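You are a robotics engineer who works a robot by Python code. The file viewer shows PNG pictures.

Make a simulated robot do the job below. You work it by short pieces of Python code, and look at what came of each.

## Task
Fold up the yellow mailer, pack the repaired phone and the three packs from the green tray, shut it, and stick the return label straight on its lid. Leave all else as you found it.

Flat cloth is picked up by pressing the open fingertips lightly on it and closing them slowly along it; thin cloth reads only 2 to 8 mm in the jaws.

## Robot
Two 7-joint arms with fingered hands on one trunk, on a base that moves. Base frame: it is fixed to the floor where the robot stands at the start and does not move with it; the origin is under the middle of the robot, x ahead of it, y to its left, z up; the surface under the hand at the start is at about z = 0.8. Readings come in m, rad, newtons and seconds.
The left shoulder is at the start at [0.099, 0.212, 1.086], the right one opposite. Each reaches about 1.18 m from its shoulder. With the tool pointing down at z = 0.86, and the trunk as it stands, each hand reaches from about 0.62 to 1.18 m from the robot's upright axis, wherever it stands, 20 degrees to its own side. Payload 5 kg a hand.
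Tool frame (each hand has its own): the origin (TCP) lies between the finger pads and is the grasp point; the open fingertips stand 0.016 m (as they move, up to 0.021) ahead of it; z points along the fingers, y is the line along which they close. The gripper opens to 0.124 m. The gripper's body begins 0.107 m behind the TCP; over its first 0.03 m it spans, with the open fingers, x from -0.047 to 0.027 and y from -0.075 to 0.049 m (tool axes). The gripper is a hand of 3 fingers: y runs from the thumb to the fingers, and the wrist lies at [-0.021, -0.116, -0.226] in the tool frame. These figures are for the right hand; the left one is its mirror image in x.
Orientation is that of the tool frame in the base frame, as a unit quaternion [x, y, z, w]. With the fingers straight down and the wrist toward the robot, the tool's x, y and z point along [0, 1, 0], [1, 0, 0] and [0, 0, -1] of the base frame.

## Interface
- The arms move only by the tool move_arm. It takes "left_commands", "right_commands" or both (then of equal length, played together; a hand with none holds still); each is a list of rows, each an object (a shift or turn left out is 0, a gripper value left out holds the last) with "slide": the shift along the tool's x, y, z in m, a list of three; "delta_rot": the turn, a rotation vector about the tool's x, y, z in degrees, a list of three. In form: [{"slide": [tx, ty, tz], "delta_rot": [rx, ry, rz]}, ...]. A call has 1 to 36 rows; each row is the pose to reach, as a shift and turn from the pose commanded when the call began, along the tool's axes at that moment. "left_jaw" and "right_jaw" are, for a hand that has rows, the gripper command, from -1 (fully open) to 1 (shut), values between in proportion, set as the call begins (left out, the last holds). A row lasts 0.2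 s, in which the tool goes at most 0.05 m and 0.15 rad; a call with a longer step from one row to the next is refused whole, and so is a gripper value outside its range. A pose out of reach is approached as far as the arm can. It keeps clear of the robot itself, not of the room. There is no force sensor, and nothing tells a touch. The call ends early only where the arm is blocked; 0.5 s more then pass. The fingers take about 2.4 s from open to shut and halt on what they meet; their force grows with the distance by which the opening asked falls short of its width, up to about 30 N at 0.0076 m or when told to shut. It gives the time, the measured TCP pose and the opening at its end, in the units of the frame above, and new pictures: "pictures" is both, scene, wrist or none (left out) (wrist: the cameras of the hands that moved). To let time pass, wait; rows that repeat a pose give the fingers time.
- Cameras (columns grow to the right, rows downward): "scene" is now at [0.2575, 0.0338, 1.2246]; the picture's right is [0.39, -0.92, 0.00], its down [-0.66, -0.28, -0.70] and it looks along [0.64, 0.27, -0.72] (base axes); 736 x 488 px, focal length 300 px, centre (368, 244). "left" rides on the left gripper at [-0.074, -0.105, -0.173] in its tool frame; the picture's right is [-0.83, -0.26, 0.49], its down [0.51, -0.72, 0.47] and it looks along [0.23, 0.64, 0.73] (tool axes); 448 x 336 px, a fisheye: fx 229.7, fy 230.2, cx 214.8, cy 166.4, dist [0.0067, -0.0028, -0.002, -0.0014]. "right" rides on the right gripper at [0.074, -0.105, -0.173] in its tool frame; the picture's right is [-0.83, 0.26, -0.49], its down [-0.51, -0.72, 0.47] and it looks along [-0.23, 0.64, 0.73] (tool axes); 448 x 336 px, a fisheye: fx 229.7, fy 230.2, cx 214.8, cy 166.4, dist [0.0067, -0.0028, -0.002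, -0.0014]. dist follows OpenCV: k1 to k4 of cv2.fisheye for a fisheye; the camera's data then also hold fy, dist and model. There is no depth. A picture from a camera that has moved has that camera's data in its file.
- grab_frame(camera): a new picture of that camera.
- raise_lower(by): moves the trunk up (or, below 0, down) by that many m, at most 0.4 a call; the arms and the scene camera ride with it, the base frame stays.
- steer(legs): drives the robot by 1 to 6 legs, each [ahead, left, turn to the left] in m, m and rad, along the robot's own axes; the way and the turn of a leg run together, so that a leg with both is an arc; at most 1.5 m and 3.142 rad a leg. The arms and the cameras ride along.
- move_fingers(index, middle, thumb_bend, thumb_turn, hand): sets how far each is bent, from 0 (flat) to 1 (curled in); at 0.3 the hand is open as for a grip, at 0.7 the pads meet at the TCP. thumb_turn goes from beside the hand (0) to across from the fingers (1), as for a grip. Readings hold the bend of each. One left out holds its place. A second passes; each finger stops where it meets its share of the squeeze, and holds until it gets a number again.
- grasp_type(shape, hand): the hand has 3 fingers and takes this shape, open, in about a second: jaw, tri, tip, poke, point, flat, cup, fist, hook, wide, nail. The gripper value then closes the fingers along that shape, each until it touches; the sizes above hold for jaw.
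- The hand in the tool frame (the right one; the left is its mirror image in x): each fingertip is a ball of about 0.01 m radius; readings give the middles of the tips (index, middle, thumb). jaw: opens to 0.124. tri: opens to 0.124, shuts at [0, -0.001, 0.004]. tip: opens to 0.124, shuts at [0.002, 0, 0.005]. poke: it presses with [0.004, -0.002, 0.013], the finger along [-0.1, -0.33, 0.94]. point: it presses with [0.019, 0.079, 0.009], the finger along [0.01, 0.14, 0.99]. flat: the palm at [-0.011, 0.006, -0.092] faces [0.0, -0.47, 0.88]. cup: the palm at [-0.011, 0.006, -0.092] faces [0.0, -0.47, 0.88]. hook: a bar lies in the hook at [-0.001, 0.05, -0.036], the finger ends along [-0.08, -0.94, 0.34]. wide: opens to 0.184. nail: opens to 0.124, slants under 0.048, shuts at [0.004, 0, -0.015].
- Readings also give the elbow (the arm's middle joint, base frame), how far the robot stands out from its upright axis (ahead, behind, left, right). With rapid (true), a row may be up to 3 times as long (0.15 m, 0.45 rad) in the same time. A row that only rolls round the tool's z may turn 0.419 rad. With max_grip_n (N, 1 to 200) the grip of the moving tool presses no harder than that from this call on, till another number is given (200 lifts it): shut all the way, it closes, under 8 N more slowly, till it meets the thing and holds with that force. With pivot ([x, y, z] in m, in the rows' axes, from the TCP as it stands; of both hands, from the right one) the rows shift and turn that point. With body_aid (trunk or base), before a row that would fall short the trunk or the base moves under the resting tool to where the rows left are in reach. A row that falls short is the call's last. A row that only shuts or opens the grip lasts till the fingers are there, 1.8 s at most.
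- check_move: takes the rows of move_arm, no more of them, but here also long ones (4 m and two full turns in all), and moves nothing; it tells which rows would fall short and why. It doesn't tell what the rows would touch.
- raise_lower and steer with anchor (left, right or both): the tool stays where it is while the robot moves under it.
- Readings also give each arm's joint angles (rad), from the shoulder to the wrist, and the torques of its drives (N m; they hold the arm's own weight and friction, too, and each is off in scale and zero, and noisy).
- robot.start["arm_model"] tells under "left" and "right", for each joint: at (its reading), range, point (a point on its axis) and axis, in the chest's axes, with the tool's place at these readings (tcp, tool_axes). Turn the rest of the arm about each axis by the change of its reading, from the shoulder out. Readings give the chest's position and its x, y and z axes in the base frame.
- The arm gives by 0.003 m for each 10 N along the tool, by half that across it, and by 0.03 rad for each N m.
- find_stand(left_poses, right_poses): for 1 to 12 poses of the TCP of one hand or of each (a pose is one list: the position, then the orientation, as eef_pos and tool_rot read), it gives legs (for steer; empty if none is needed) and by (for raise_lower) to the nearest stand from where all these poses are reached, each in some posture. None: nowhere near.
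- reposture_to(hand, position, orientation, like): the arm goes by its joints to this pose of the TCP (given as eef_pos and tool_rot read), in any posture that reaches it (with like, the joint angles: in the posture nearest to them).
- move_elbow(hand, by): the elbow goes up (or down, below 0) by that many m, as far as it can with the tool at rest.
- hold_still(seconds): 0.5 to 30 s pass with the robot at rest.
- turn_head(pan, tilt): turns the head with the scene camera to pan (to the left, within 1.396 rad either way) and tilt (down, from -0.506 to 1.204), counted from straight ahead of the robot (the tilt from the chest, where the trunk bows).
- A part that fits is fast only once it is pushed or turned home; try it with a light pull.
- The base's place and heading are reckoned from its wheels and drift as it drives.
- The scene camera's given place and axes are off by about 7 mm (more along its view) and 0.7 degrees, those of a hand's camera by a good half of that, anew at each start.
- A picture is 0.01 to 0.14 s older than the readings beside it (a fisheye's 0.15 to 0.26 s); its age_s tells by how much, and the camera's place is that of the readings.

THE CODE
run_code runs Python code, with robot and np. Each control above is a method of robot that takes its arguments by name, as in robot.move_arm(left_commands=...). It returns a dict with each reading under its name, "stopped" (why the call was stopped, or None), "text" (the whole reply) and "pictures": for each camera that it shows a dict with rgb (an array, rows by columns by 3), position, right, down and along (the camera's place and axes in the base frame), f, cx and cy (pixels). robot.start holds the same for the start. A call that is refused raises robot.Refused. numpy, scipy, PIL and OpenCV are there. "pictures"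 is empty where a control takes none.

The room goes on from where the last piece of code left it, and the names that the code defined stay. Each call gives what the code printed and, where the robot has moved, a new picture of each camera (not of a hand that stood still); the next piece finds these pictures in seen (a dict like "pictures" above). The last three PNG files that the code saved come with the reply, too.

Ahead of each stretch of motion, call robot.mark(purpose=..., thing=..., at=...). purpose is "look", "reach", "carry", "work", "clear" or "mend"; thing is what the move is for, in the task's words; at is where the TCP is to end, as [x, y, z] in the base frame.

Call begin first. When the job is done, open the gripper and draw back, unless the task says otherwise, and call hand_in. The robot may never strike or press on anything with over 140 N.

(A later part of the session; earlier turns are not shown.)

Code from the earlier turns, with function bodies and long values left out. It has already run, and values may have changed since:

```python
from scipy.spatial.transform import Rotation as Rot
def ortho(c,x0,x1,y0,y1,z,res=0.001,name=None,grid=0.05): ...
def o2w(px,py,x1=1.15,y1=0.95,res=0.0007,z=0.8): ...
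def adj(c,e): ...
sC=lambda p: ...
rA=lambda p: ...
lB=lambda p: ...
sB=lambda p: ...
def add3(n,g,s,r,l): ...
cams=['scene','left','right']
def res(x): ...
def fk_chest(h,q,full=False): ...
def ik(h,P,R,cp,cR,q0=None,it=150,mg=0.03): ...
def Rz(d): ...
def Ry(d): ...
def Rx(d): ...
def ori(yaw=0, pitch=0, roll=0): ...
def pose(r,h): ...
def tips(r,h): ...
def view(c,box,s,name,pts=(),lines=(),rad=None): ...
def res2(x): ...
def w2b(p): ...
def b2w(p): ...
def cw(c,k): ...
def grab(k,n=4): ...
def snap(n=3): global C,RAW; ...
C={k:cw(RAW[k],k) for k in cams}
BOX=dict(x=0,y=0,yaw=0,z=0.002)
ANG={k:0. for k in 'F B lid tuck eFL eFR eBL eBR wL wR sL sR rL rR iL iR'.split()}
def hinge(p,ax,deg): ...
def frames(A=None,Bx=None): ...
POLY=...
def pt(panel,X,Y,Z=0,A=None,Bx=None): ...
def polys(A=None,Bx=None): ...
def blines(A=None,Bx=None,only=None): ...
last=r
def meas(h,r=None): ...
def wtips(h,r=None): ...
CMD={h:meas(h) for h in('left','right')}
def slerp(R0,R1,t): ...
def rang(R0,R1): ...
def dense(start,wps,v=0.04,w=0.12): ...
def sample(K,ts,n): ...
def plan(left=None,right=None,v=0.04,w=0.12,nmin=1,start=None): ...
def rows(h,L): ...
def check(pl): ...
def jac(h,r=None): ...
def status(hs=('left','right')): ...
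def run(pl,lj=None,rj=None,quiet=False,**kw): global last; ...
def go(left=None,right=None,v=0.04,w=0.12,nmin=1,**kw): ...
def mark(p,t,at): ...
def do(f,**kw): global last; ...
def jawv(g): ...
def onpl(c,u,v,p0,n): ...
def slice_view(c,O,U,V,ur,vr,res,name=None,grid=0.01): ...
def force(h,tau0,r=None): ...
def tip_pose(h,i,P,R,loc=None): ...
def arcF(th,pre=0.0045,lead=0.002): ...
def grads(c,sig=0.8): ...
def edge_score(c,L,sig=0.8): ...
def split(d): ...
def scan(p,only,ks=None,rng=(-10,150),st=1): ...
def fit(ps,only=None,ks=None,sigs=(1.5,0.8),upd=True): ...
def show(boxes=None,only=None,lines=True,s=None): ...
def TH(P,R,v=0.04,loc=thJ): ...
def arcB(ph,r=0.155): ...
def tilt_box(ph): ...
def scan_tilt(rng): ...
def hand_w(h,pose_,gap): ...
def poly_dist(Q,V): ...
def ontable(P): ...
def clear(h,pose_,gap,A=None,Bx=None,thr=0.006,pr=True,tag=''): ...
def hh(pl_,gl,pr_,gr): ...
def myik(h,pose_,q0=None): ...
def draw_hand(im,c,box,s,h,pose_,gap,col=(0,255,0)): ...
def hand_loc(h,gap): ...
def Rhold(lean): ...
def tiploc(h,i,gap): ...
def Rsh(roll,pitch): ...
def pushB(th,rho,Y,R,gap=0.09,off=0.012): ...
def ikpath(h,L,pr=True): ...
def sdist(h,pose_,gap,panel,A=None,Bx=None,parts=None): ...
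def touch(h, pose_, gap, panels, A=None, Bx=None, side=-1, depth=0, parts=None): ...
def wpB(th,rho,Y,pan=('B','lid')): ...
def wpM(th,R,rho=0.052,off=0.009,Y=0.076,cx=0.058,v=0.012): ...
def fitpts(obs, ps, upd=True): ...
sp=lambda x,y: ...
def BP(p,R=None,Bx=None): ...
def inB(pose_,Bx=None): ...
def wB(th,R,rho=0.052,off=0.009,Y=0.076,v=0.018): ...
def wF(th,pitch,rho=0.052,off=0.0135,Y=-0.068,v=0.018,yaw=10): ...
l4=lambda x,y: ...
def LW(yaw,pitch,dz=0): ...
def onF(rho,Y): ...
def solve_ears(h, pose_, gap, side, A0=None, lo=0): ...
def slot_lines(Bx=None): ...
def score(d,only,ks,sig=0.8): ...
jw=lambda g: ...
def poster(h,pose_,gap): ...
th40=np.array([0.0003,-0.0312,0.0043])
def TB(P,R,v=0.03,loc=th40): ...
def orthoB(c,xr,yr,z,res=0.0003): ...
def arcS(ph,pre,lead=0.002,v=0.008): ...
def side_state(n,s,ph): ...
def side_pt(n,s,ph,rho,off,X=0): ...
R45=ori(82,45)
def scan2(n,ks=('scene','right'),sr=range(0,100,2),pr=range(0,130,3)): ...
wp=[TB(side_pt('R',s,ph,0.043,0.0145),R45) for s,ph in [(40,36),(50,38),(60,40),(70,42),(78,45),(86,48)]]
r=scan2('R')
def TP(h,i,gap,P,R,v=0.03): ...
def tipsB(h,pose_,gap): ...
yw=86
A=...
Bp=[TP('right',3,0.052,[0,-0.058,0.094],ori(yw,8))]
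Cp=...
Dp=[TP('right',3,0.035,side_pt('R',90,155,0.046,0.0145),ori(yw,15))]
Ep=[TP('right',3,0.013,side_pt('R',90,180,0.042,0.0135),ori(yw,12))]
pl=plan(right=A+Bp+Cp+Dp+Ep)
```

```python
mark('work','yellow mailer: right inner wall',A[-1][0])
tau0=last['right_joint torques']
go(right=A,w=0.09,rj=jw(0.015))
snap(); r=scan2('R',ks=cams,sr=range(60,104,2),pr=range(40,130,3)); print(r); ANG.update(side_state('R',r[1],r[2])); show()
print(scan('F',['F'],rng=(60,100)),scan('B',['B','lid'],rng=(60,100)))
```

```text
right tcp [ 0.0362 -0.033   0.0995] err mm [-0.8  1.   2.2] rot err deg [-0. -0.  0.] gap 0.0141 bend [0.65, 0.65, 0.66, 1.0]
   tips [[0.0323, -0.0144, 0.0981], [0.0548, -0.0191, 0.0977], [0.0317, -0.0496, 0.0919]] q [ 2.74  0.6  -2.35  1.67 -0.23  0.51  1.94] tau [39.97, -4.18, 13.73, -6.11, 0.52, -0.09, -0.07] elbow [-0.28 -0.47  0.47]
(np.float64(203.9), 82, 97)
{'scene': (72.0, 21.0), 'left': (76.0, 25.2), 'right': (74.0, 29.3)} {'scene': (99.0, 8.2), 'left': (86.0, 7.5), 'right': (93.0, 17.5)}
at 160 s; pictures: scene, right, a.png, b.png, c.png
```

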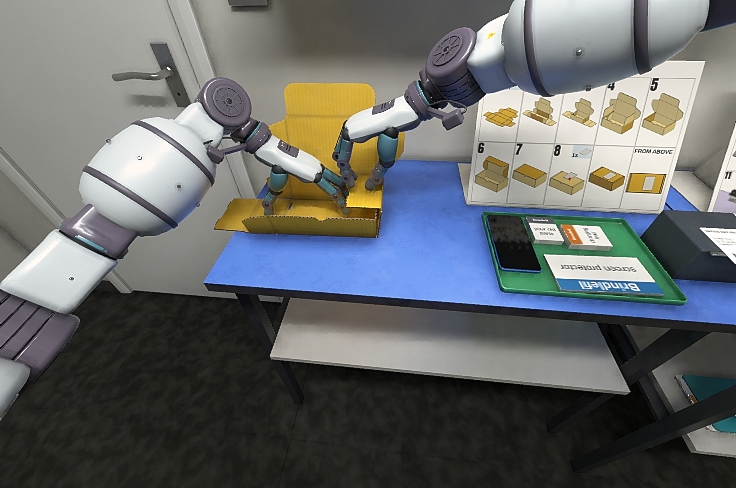

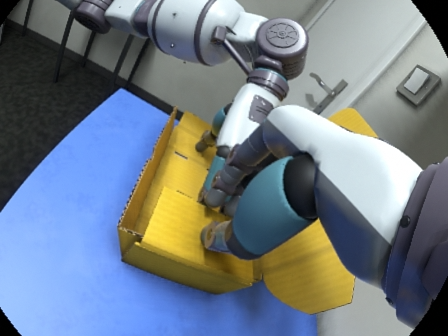

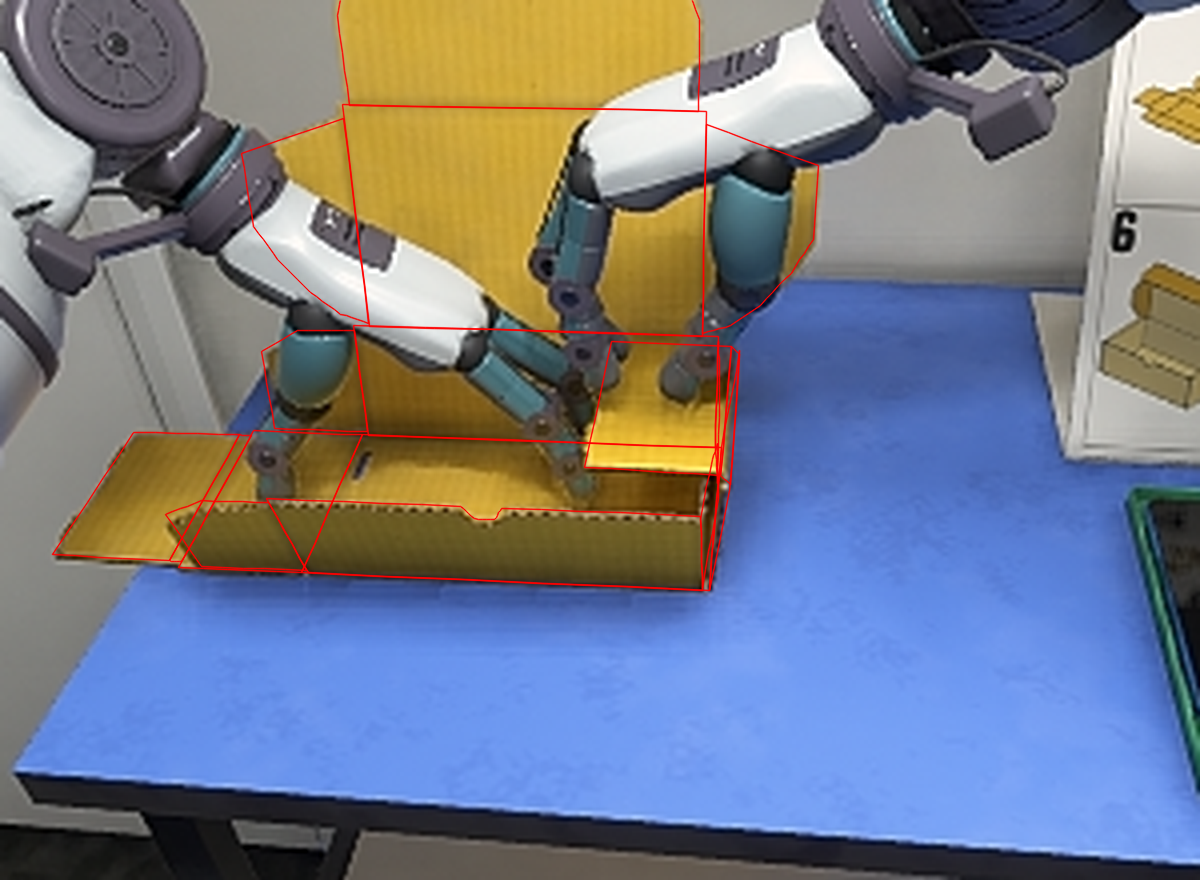

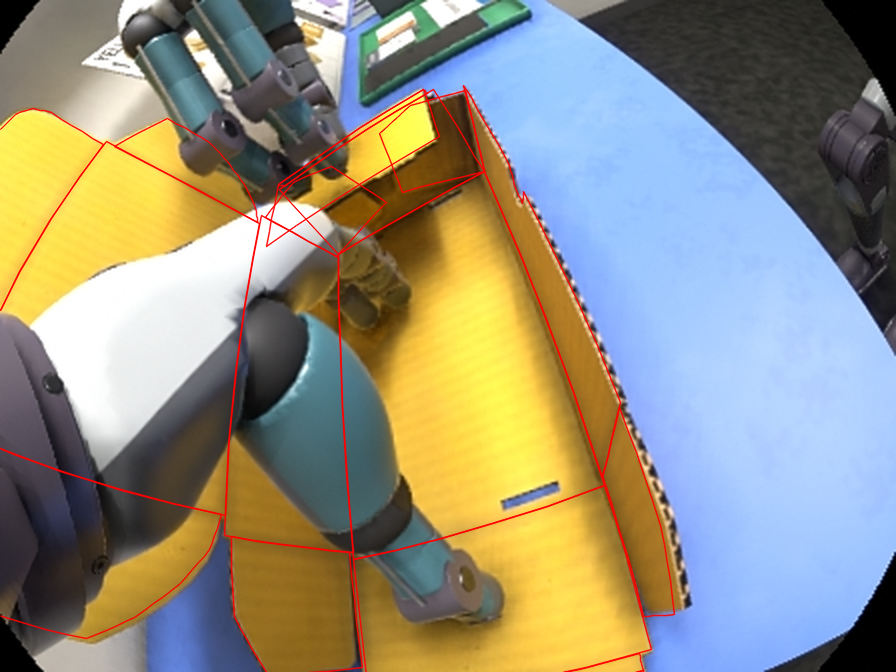

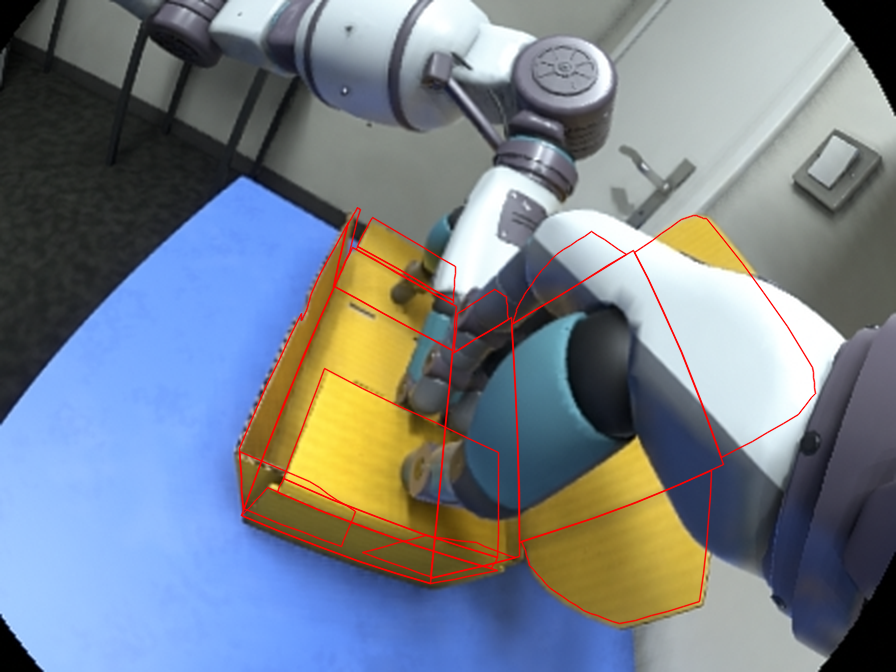

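```python
w1=TP('right',3,0.002,[0,-0.066,0.0965],ori(yw,3))
w2=TP('right',3,0.055,[0,-0.061,0.0965],ori(yw,3))
mark('work','yellow mailer: right inner wall',w2[0])
go(right=[w1],rj=jw(0.002),nmin=2)
snap(1); print(scan2('R',ks=cams,sr=range(60,104,2),pr=range(40,130,3)))
go(right=[w2],rj=jw(0.055),nmin=3)
snap(); r=scan2('R',ks=cams,sr=range(60,104,2),pr=range(40,130,3)); print(r); ANG.update(side_state('R',r[1],r[2])); show()
```

```text
right tcp [ 0.0298 -0.0399  0.1018] err mm [-0.   0.9  0.9] rot err deg [ 0.2  0.  -0. ] gap 0.0 bend [0.7, 0.71, 0.7, 1.0]
   tips [[0.0244, -0.031, 0.0964], [0.0449, -0.0352, 0.0977], [0.0276, -0.0488, 0.0987]] q [ 2.8   0.54 -2.38  1.67 -0.41  0.58  2.15] tau [41.98, -3.1, 14.04, -7.6, 0.64, -0.59, -0.12] elbow [-0.28 -0.44  0.5 ]
(np.float64(197.1), 82, 85)
right tcp [ 0.0256 -0.0616  0.0993] err mm [ 1.  -0.  -0.2] rot err deg [ 0.2 -0.1 -0.1] gap 0.0545 bend [0.53, 0.52, 0.54, 1.0]
   tips [[0.0265, -0.0245, 0.096], [0.0491, -0.0285, 0.0966], [0.0169, -0.0985, 0.0934]] q [ 2.77  0.6  -2.33  1.68 -0.52  0.61  2.21] tau [41.73, -3.53, 15.05, -6.85, 0.47, -0.6, -0.03] elbow [-0.29 -0.47  0.49]
(np.float64(193.1), 80, 88)
at 163 s; pictures: scene, right, a.png, b.png, c.png
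```

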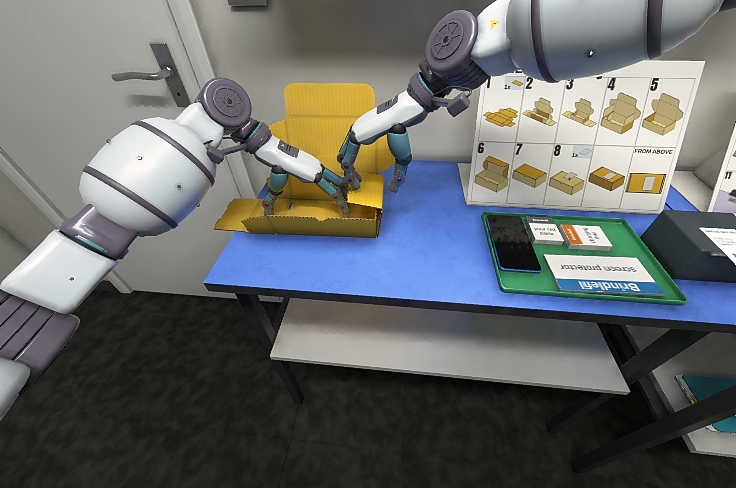

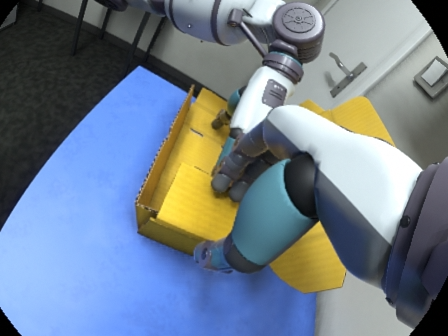

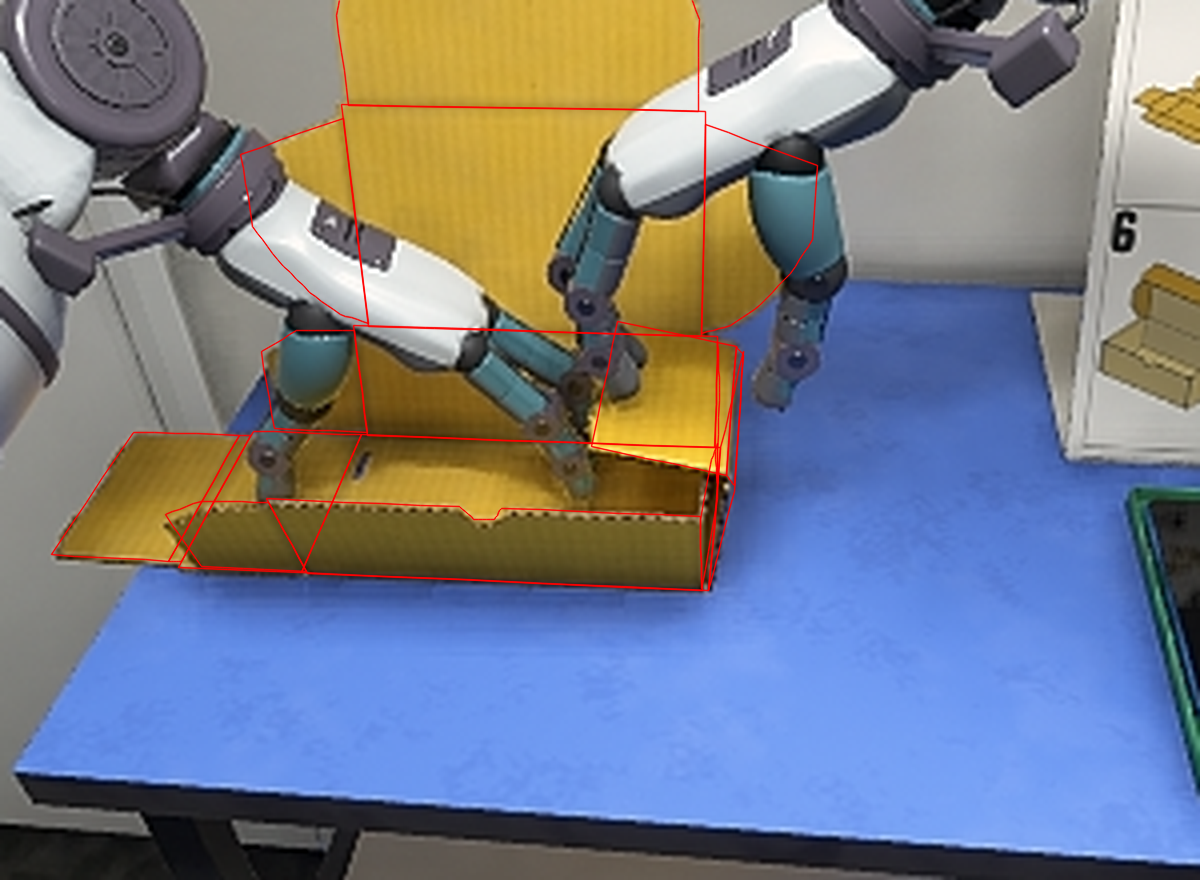

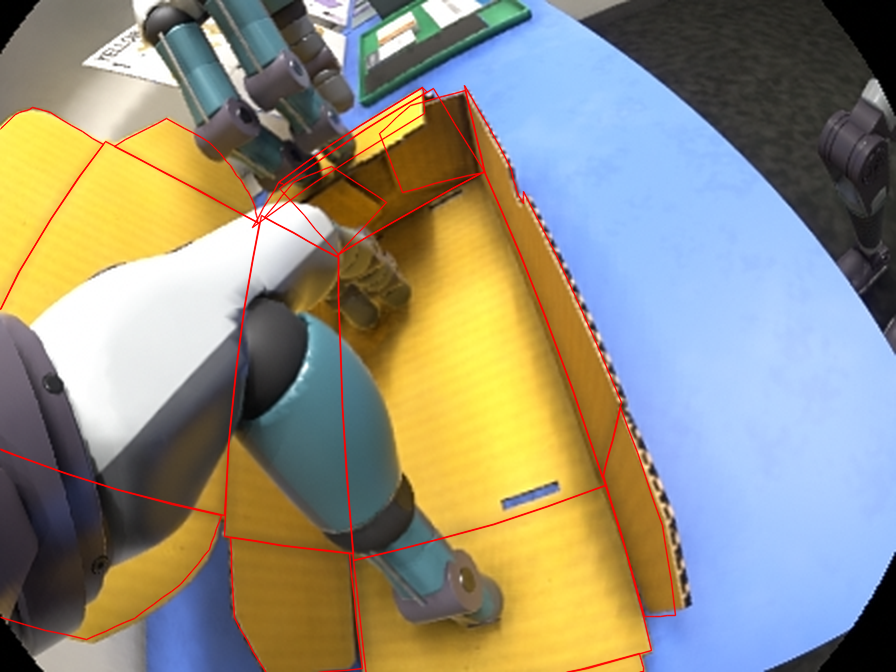

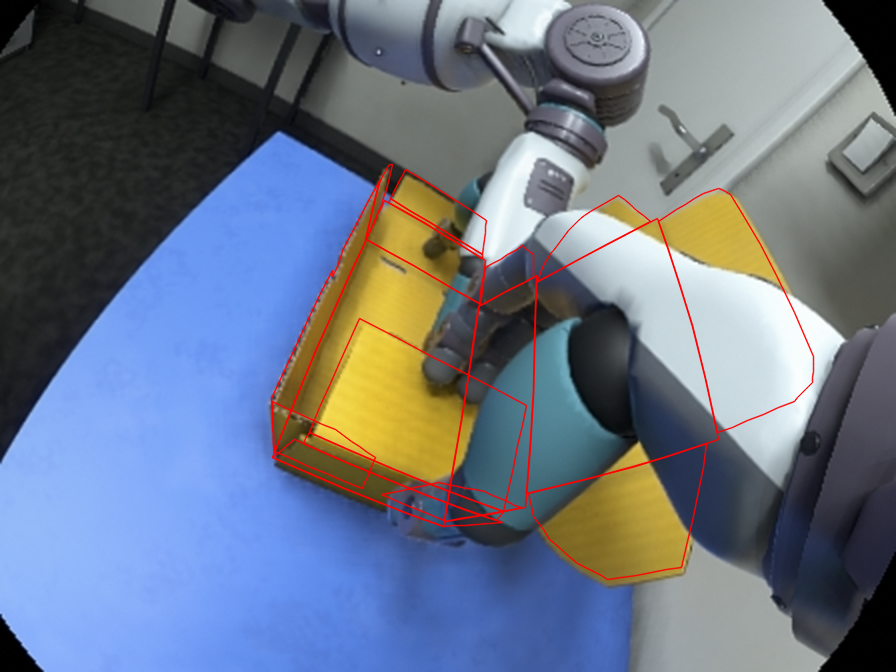

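```python
g=0.049
wc=[TP('right',3,g,[0,-0.0655,0.080],ori(yw,10)),TP('right',3,g,[0,-0.059,0.066],ori(yw,14)),TP('right',3,g,side_pt('R',90,130,0.048,0.0145),ori(yw,15))]
for w_ in wc: print(tipsB('right',w_,g).tolist(),hh(CMD['left'],0.15,w_[:2],g))
mark('work','yellow mailer: right inner wall',wc[-1][0])
go(right=wc,v=0.015,rj=jw(g))
snap(); r=scan2('R',ks=cams,sr=range(70,104,2),pr=range(90,180,3)); print(r); ANG.update(side_state('R',r[1],r[2])); print(fit(['x','y','yaw','F','B'],['base','F','B','lid','wR','wL','tuck','sL','iL'])); show()
```

```text
[[-0.012, -0.0647, 0.08], [0.012, -0.0663, 0.08], [-0.0088, -0.1339, 0.0699]] ('palm', 'md2', 0.043)
[[-0.012, -0.0582, 0.066], [0.012, -0.0598, 0.066], [-0.0087, -0.1266, 0.0511]] ('ix1', 'md2', 0.032)
[[-0.012, -0.0552, 0.0537], [0.012, -0.0569, 0.0537], [-0.0087, -0.1234, 0.0376]] ('ix2', 'md2', 0.024)
right tcp [ 0.0289 -0.0543  0.0484] err mm [ 2.8 -0.5 -1.1] rot err deg [-0.1 -0.1  0. ] gap 0.0485 bend [0.53, 0.53, 0.54, 1.0]
   tips [[0.0294, -0.0174, 0.0529], [0.0516, -0.0232, 0.0517], [0.0211, -0.0879, 0.0349]] q [ 2.5   0.75 -2.11  1.7  -0.58  0.52  2.1 ] tau [41.65, -3.19, 17.37, -2.18, 0.87, -0.49, 0.0] elbow [-0.28 -0.52  0.38]
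(np.float64(197.6), 86, 126)
{'x': 0.0484, 'y': 0.0296, 'yaw': -8.7305, 'F': 71.3334, 'B': 76.4942}
at 164 s; pictures: scene, right, a.png, b.png, c.png
```

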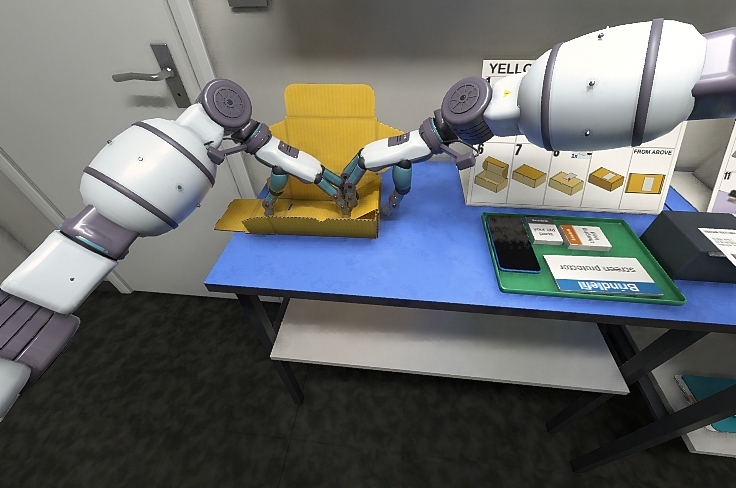

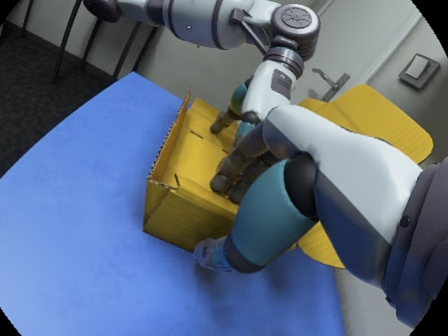

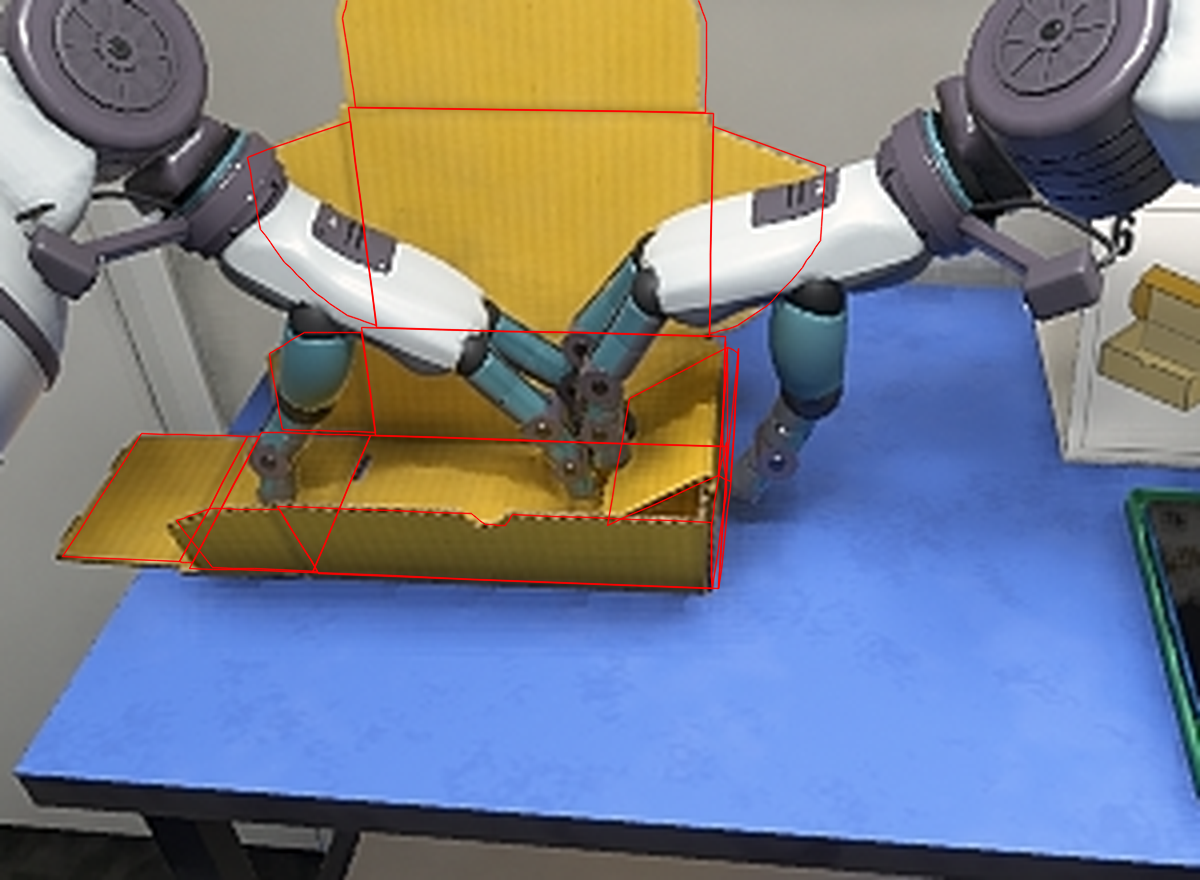

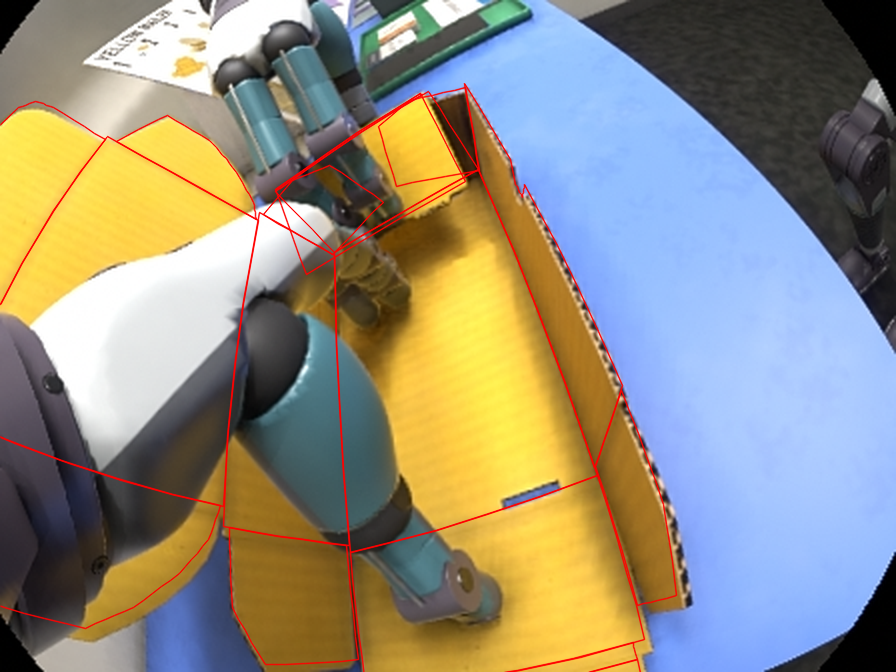

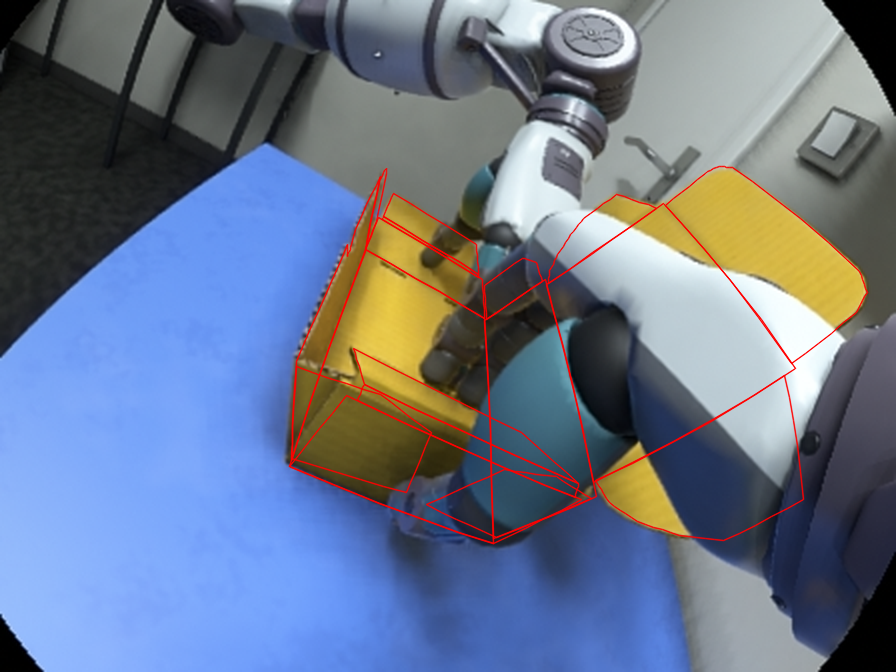

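```python
BOX.update(x=0.0468,y=0.0347,yaw=-9.1244); ANG.update(F=75,B=75.3)
g=0.032
wd=[TP('right',3,g,side_pt('R',90,157,0.046,0.014),ori(yw,14))]
print(tipsB('right',wd[0],g).tolist())
we=[TP('right',3,0.013,side_pt('R',90,180,0.044,0.0135),ori(yw+2,10))]
print(tipsB('right',we[0],0.013).tolist())
mark('work','yellow mailer: right inner wall',we[-1][0])
go(right=wd,v=0.01,rj=jw(g),nmin=2)
snap(); r=scan2('R',ks=cams,sr=range(76,104,2),pr=range(120,184,2)); print(r); ANG.update(side_state('R',r[1],r[2])); show()
```

```text
[[-0.012, -0.0699, 0.035], [0.012, -0.0716, 0.035], [-0.0076, -0.1219, 0.0242]]
[[-0.012, -0.0876, 0.0265], [0.012, -0.0884, 0.0265], [-0.0052, -0.1213, 0.0226]]
right tcp [ 0.0268 -0.0583  0.0431] err mm [1.2 2.  9.6] rot err deg [ 1.2 -0.8 -0. ] gap 0.0456 bend [0.53, 0.51, 0.59, 1.0]
   tips [[0.0259, -0.0212, 0.0477], [0.0501, -0.0246, 0.0488], [0.0212, -0.0836, 0.0314]] q [ 2.48  0.76 -2.1   1.7  -0.58  0.52  2.08] tau [28.79, -0.4, 5.25, -3.17, -1.58, 1.46, -0.43] elbow [-0.29 -0.53  0.37]
(np.float64(191.6), 86, 130)
at 165 s; pictures: scene, right, a.png, b.png, c.png
```

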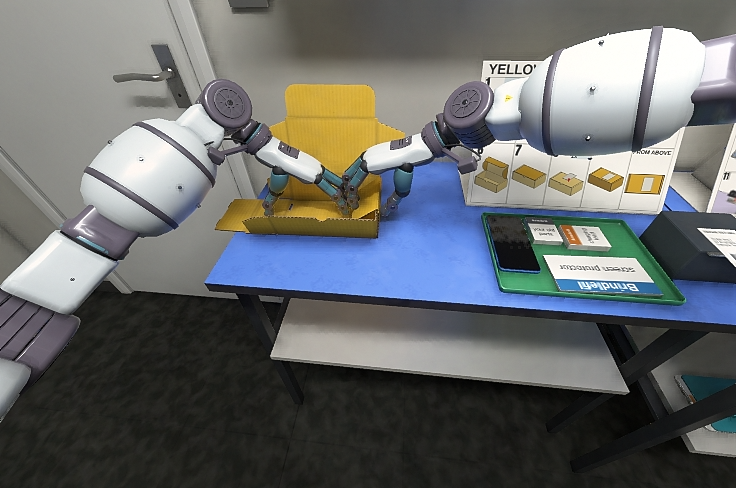

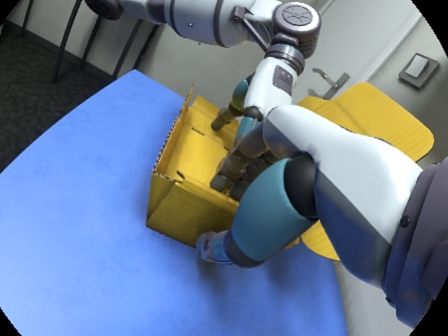

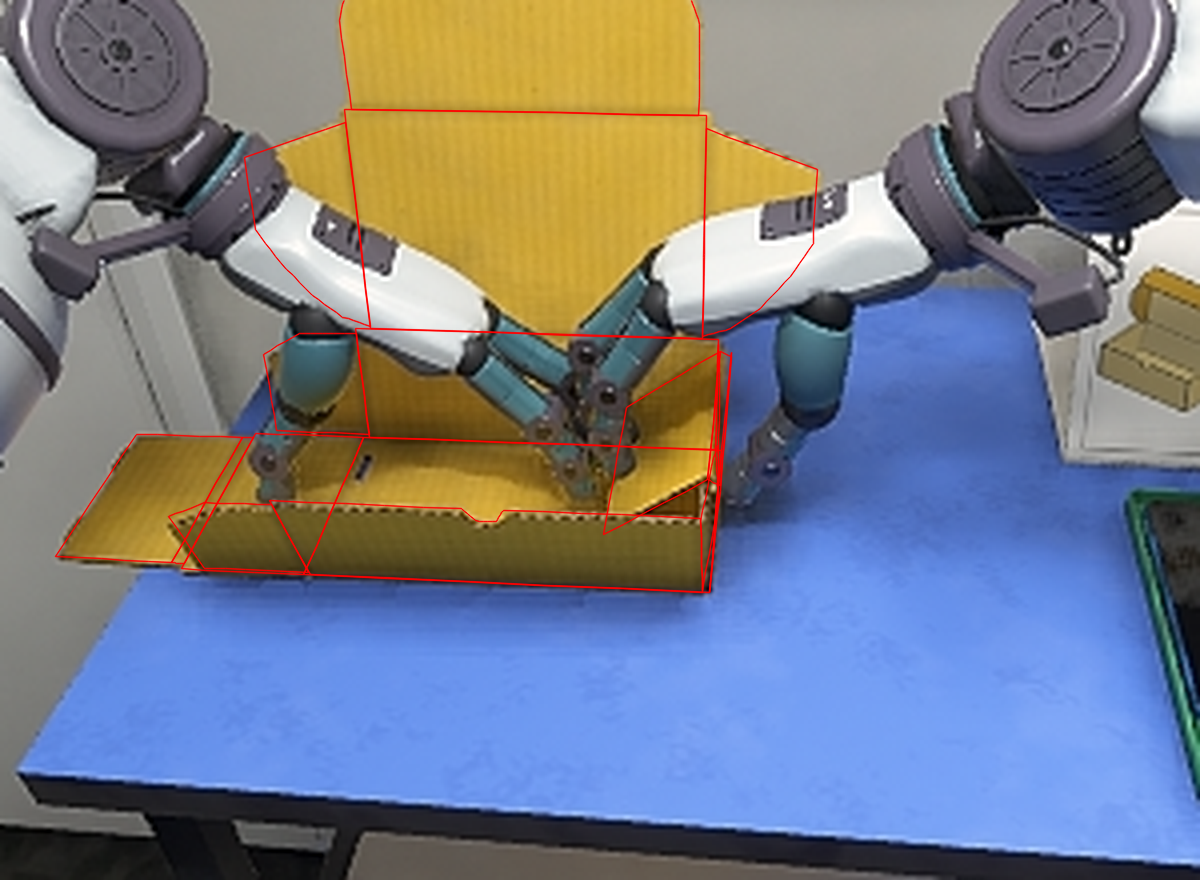

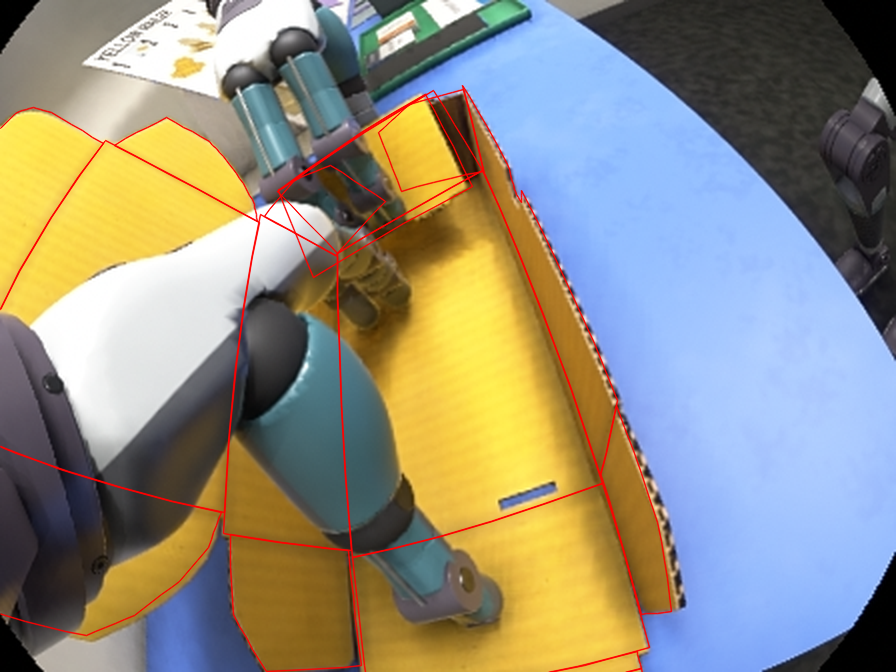

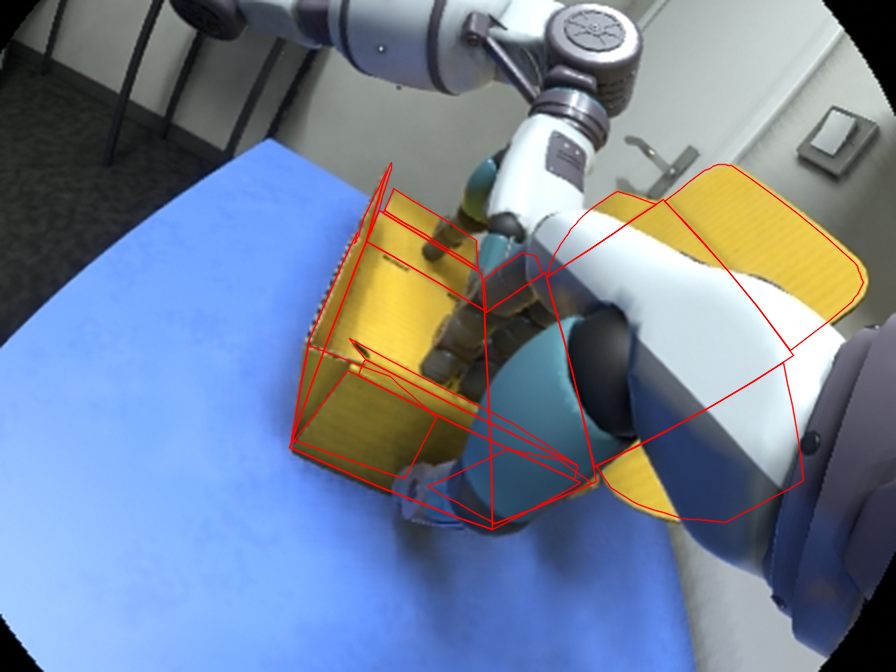

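```python
snap(8)
view(C['right'],(130,130,250,250),9,'a.png')
view(C['left'],(130,20,270,130),9,'b.png')
view(C['scene'],(320,160,410,250),12,'c.png')
print(force('right',[41.65, -3.19, 17.37, -2.18, 0.87, -0.49, 0.0]))
```

```text
[ -0.5  -7.1 -18.1]
at 165 s; pictures: a.png, b.png, c.png
```

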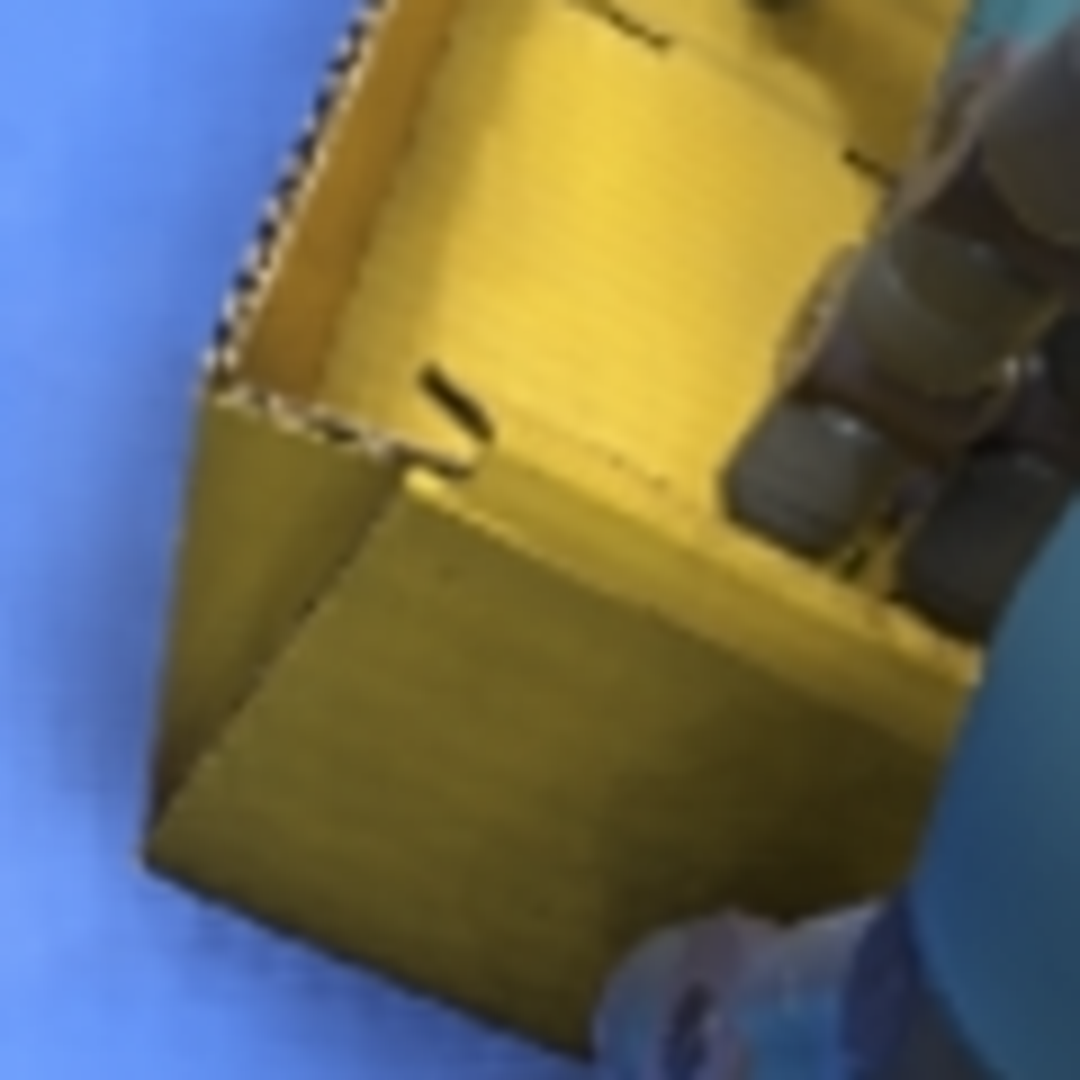

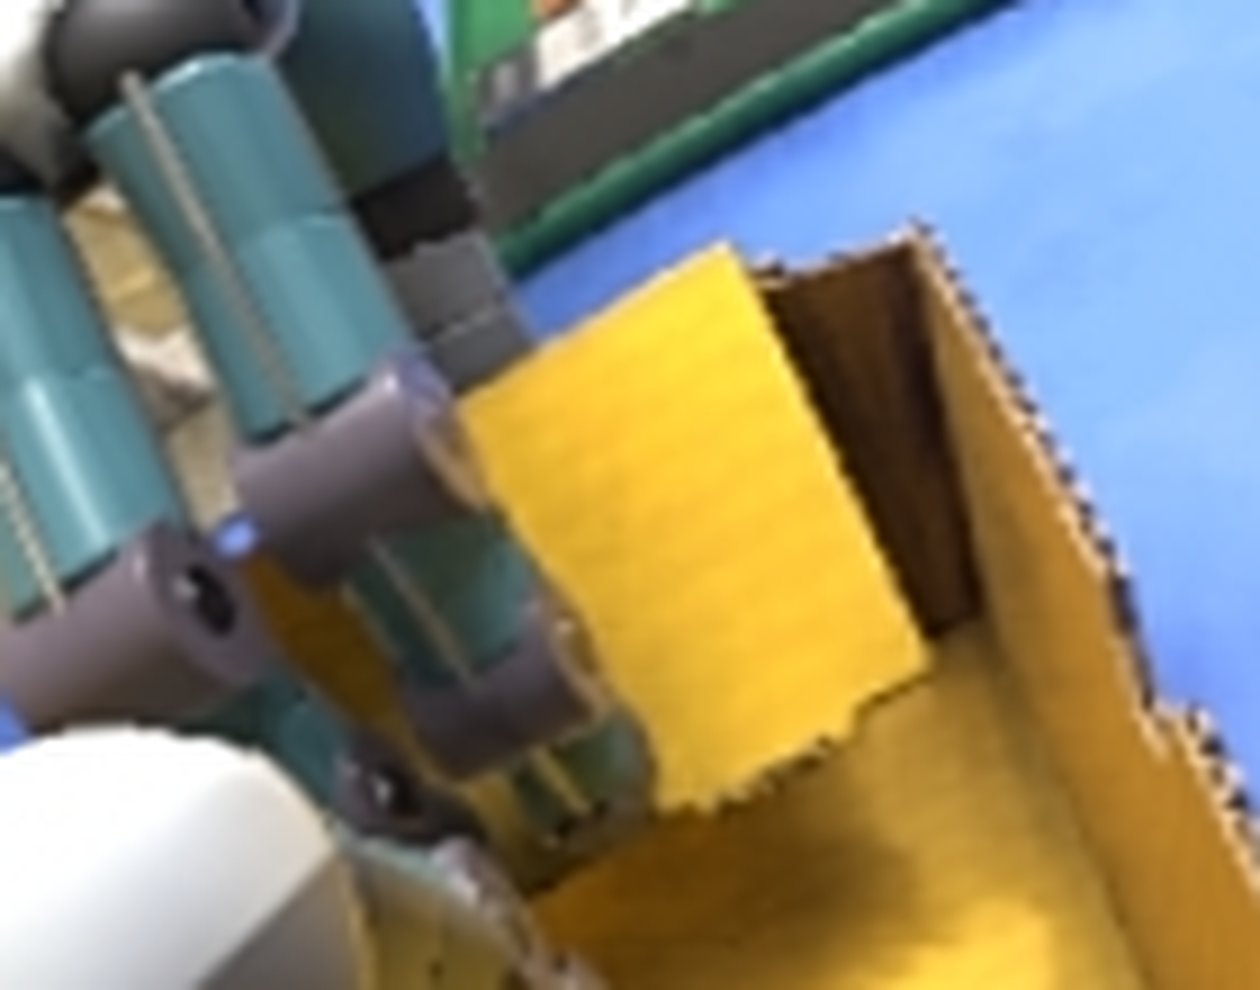

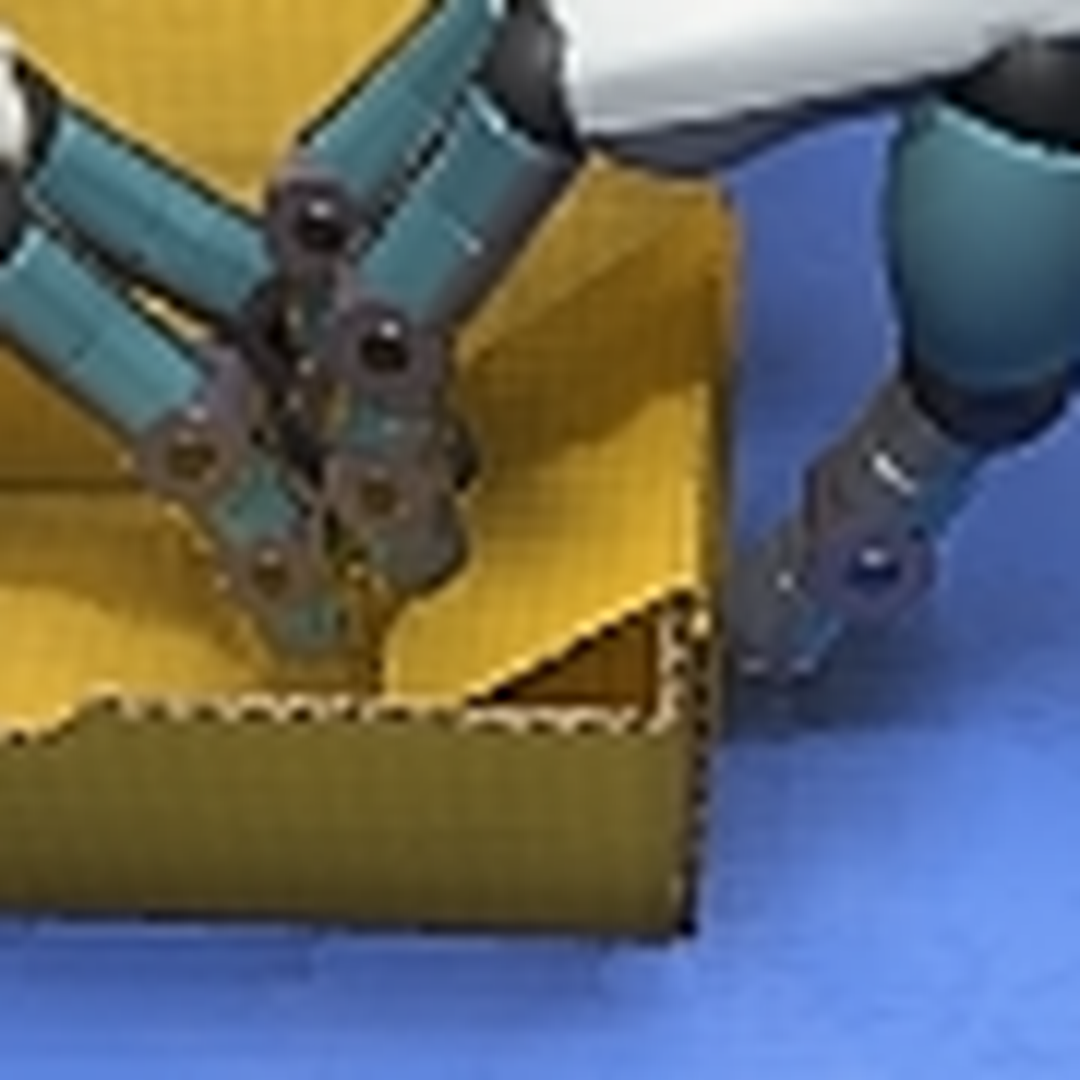

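```python
status()
RL=Rsh(-62,0)
Rnow=Rz(-BOX['yaw'])@CMD['left'][1]
sl=lambda Ra,Rb,t: Rot.from_rotvec(t*Rot.from_matrix(Rb@Ra.T).as_rotvec()).as_matrix()@Ra
wl=[BP([0.005,0.085,0.06],Rnow),BP([-0.015,0.16,0.105],sl(Rnow,RL,0.25)),BP([-0.012,0.215,0.075],sl(Rnow,RL,0.65)),BP([0,0.205,0.035],RL),BP([0,0.134,0.026],RL)]
pl=plan(left=wl)
print(len(pl['left'])); ikpath('left',pl['left']); check(pl)
for i,p in enumerate(pl['left']): clear('left',p,0.184 if i>1 else 0.16,thr=0.012,tag=str(i)+str(hh(p,0.184 if i>1 else 0.16,meas('right'),0.045)))
print(tipsB('left',pl['left'][-1],0.184))
```

```text
left tcp [0.0626 0.0868 0.0093] err mm [-0.9 -2.3  7.8] rot err deg [-2.2 -0.4  0.3] gap 0.1488 bend [0.25, 0.24, 0.0, 1.0]
   tips [[0.0524, 0.0037, 0.0145], [0.0758, 0.0015, 0.0135], [0.0653, 0.1724, 0.0133]] q [ 1.69  0.52 -0.83  1.42  1.57 -1.51 -0.9 ] tau [26.79, 6.34, 9.6, 8.71, -0.79, -1.09, 0.22] elbow [-0.27  0.43  0.1 ]
right tcp [ 0.0268 -0.0583  0.0431] err mm [1.2 2.  9.6] rot err deg [ 1.2 -0.8 -0. ] gap 0.0456 bend [0.53, 0.51, 0.59, 1.0]
   tips [[0.0259, -0.0212, 0.0477], [0.0501, -0.0246, 0.0488], [0.0212, -0.0836, 0.0314]] q [ 2.48  0.76 -2.1   1.7  -0.58  0.52  2.08] tau [28.79, -0.4, 5.25, -3.17, -1.58, 1.46, -0.43] elbow [-0.29 -0.53  0.37]
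19
left end q [ 1.3   0.8  -0.58  1.6   1.77 -0.86  0.42] worst 0.0001 elbow [-0.42  0.54  0.03]
every row is in reach
left fingertips at the last pose, as now bent (base frame): [[0.725, 0.731, 0.835], [0.724, 0.742, 0.813], [0.56, 0.693, 0.828]]
0('ix3', 'md2', 0.021) left []
1('ix3', 'md2', 0.031) left []
2('ix3', 'md2', 0.035) left []
3('ix3', 'md2', 0.061) left []
4('ix3', 'md2', 0.089) left []
5('ix3', 'md2', 0.111) left []
6('ix3', 'md2', 0.126) left []
7('ix3', 'md2', 0.142) left []
8('ix3', 'md2', 0.16) left ['md3-wL(in) 7']
9('ix3', 'md2', 0.177) left ['md3-wL(in) 2']
10('ix3', 'md2', 0.196) left ['ix3-wL(in) 10']
11('ix3', 'md2', 0.212) left []
12('ix3', 'md2', 0.221) left []
13('ix3', 'md2', 0.231) left []
14('ix3', 'md2', 0.241) left []
15('ix3', 'md2', 0.251) left []
16('ix3', 'md2', 0.261) left []
17('ix3', 'md2', 0.232) left []
18('ix3', 'md2', 0.199) left ['th2-eFL(out) 2', 'ix2-eBL(out) -5', 'md3-table 12']
[[ 0.1023  0.1258  0.0307]
 [ 0.1023  0.1371  0.0095]
 [-0.1023  0.1314  0.0246]]
at 165 s; pictures: scene
```

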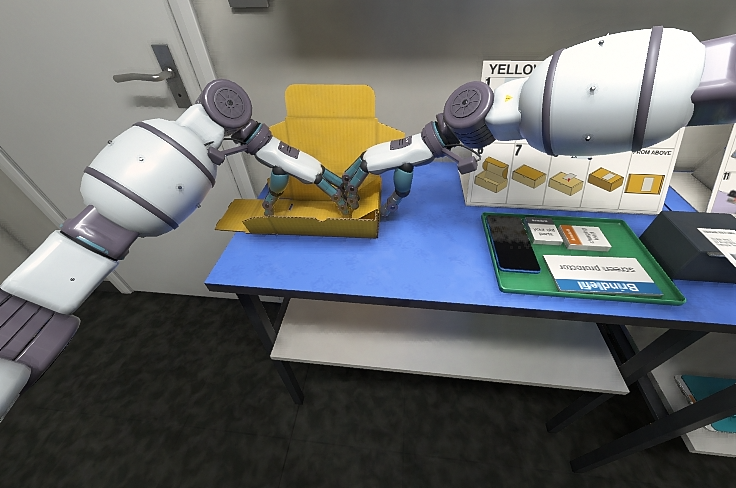

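```python
wl=[BP([0.005,0.085,0.06],Rnow),BP([-0.025,0.165,0.105],sl(Rnow,RL,0.25)),BP([-0.03,0.225,0.072],sl(Rnow,RL,0.65)),BP([-0.003,0.205,0.033],RL)]
pl=plan(left=wl)
for i,p in enumerate(pl['left']): 
    o=clear('left',p,0.184 if i>1 else 0.16,thr=0.012,pr=False)
    if o: print(i,o)
wr=TP('right',3,0.043,[0,-0.0595,0.0455],ori(86,14))
n=len(pl['left'])
pr_=plan(right=[wr],nmin=2)['right']; pl['right']=pr_+[pr_[-1]]*(n-len(pr_))
mark('reach','yellow mailer: left ears',wl[-1][0])
run(pl,lj=-1,rj=jw(0.043))
snap(); show()
```

```text
left tcp [0.0782 0.2379 0.0333] err mm [1.9 0.3 0.3] rot err deg [-0.2 -0.2  0. ] gap 0.1838 bend [0.14, 0.16, 0.0, 1.0]
   tips [[0.1808, 0.2349, 0.0496], [0.1826, 0.2451, 0.0286], [-0.0204, 0.2721, 0.0427]] q [ 1.29  0.85 -0.52  1.51  1.88 -0.94  0.3 ] tau [27.16, 22.06, 18.06, 13.17, 1.4, 0.93, 0.02] elbow [-0.43  0.55  0.04]
right tcp [ 0.0283 -0.0549  0.044 ] err mm [ 2.1 -0.5  1.3] rot err deg [ 0.5 -0.1 -0.1] gap 0.0446 bend [0.55, 0.53, 0.57, 1.0]
   tips [[0.027, -0.02, 0.0474], [0.0524, -0.0217, 0.0478], [0.0221, -0.082, 0.0325]] q [ 2.5   0.75 -2.11  1.7  -0.58  0.52  2.1 ] tau [35.98, -2.81, 13.98, -2.76, 0.2, 0.27, -0.15] elbow [-0.29 -0.52  0.38]
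at 170 s; pictures: scene, right, left, a.png, b.png, c.png
```

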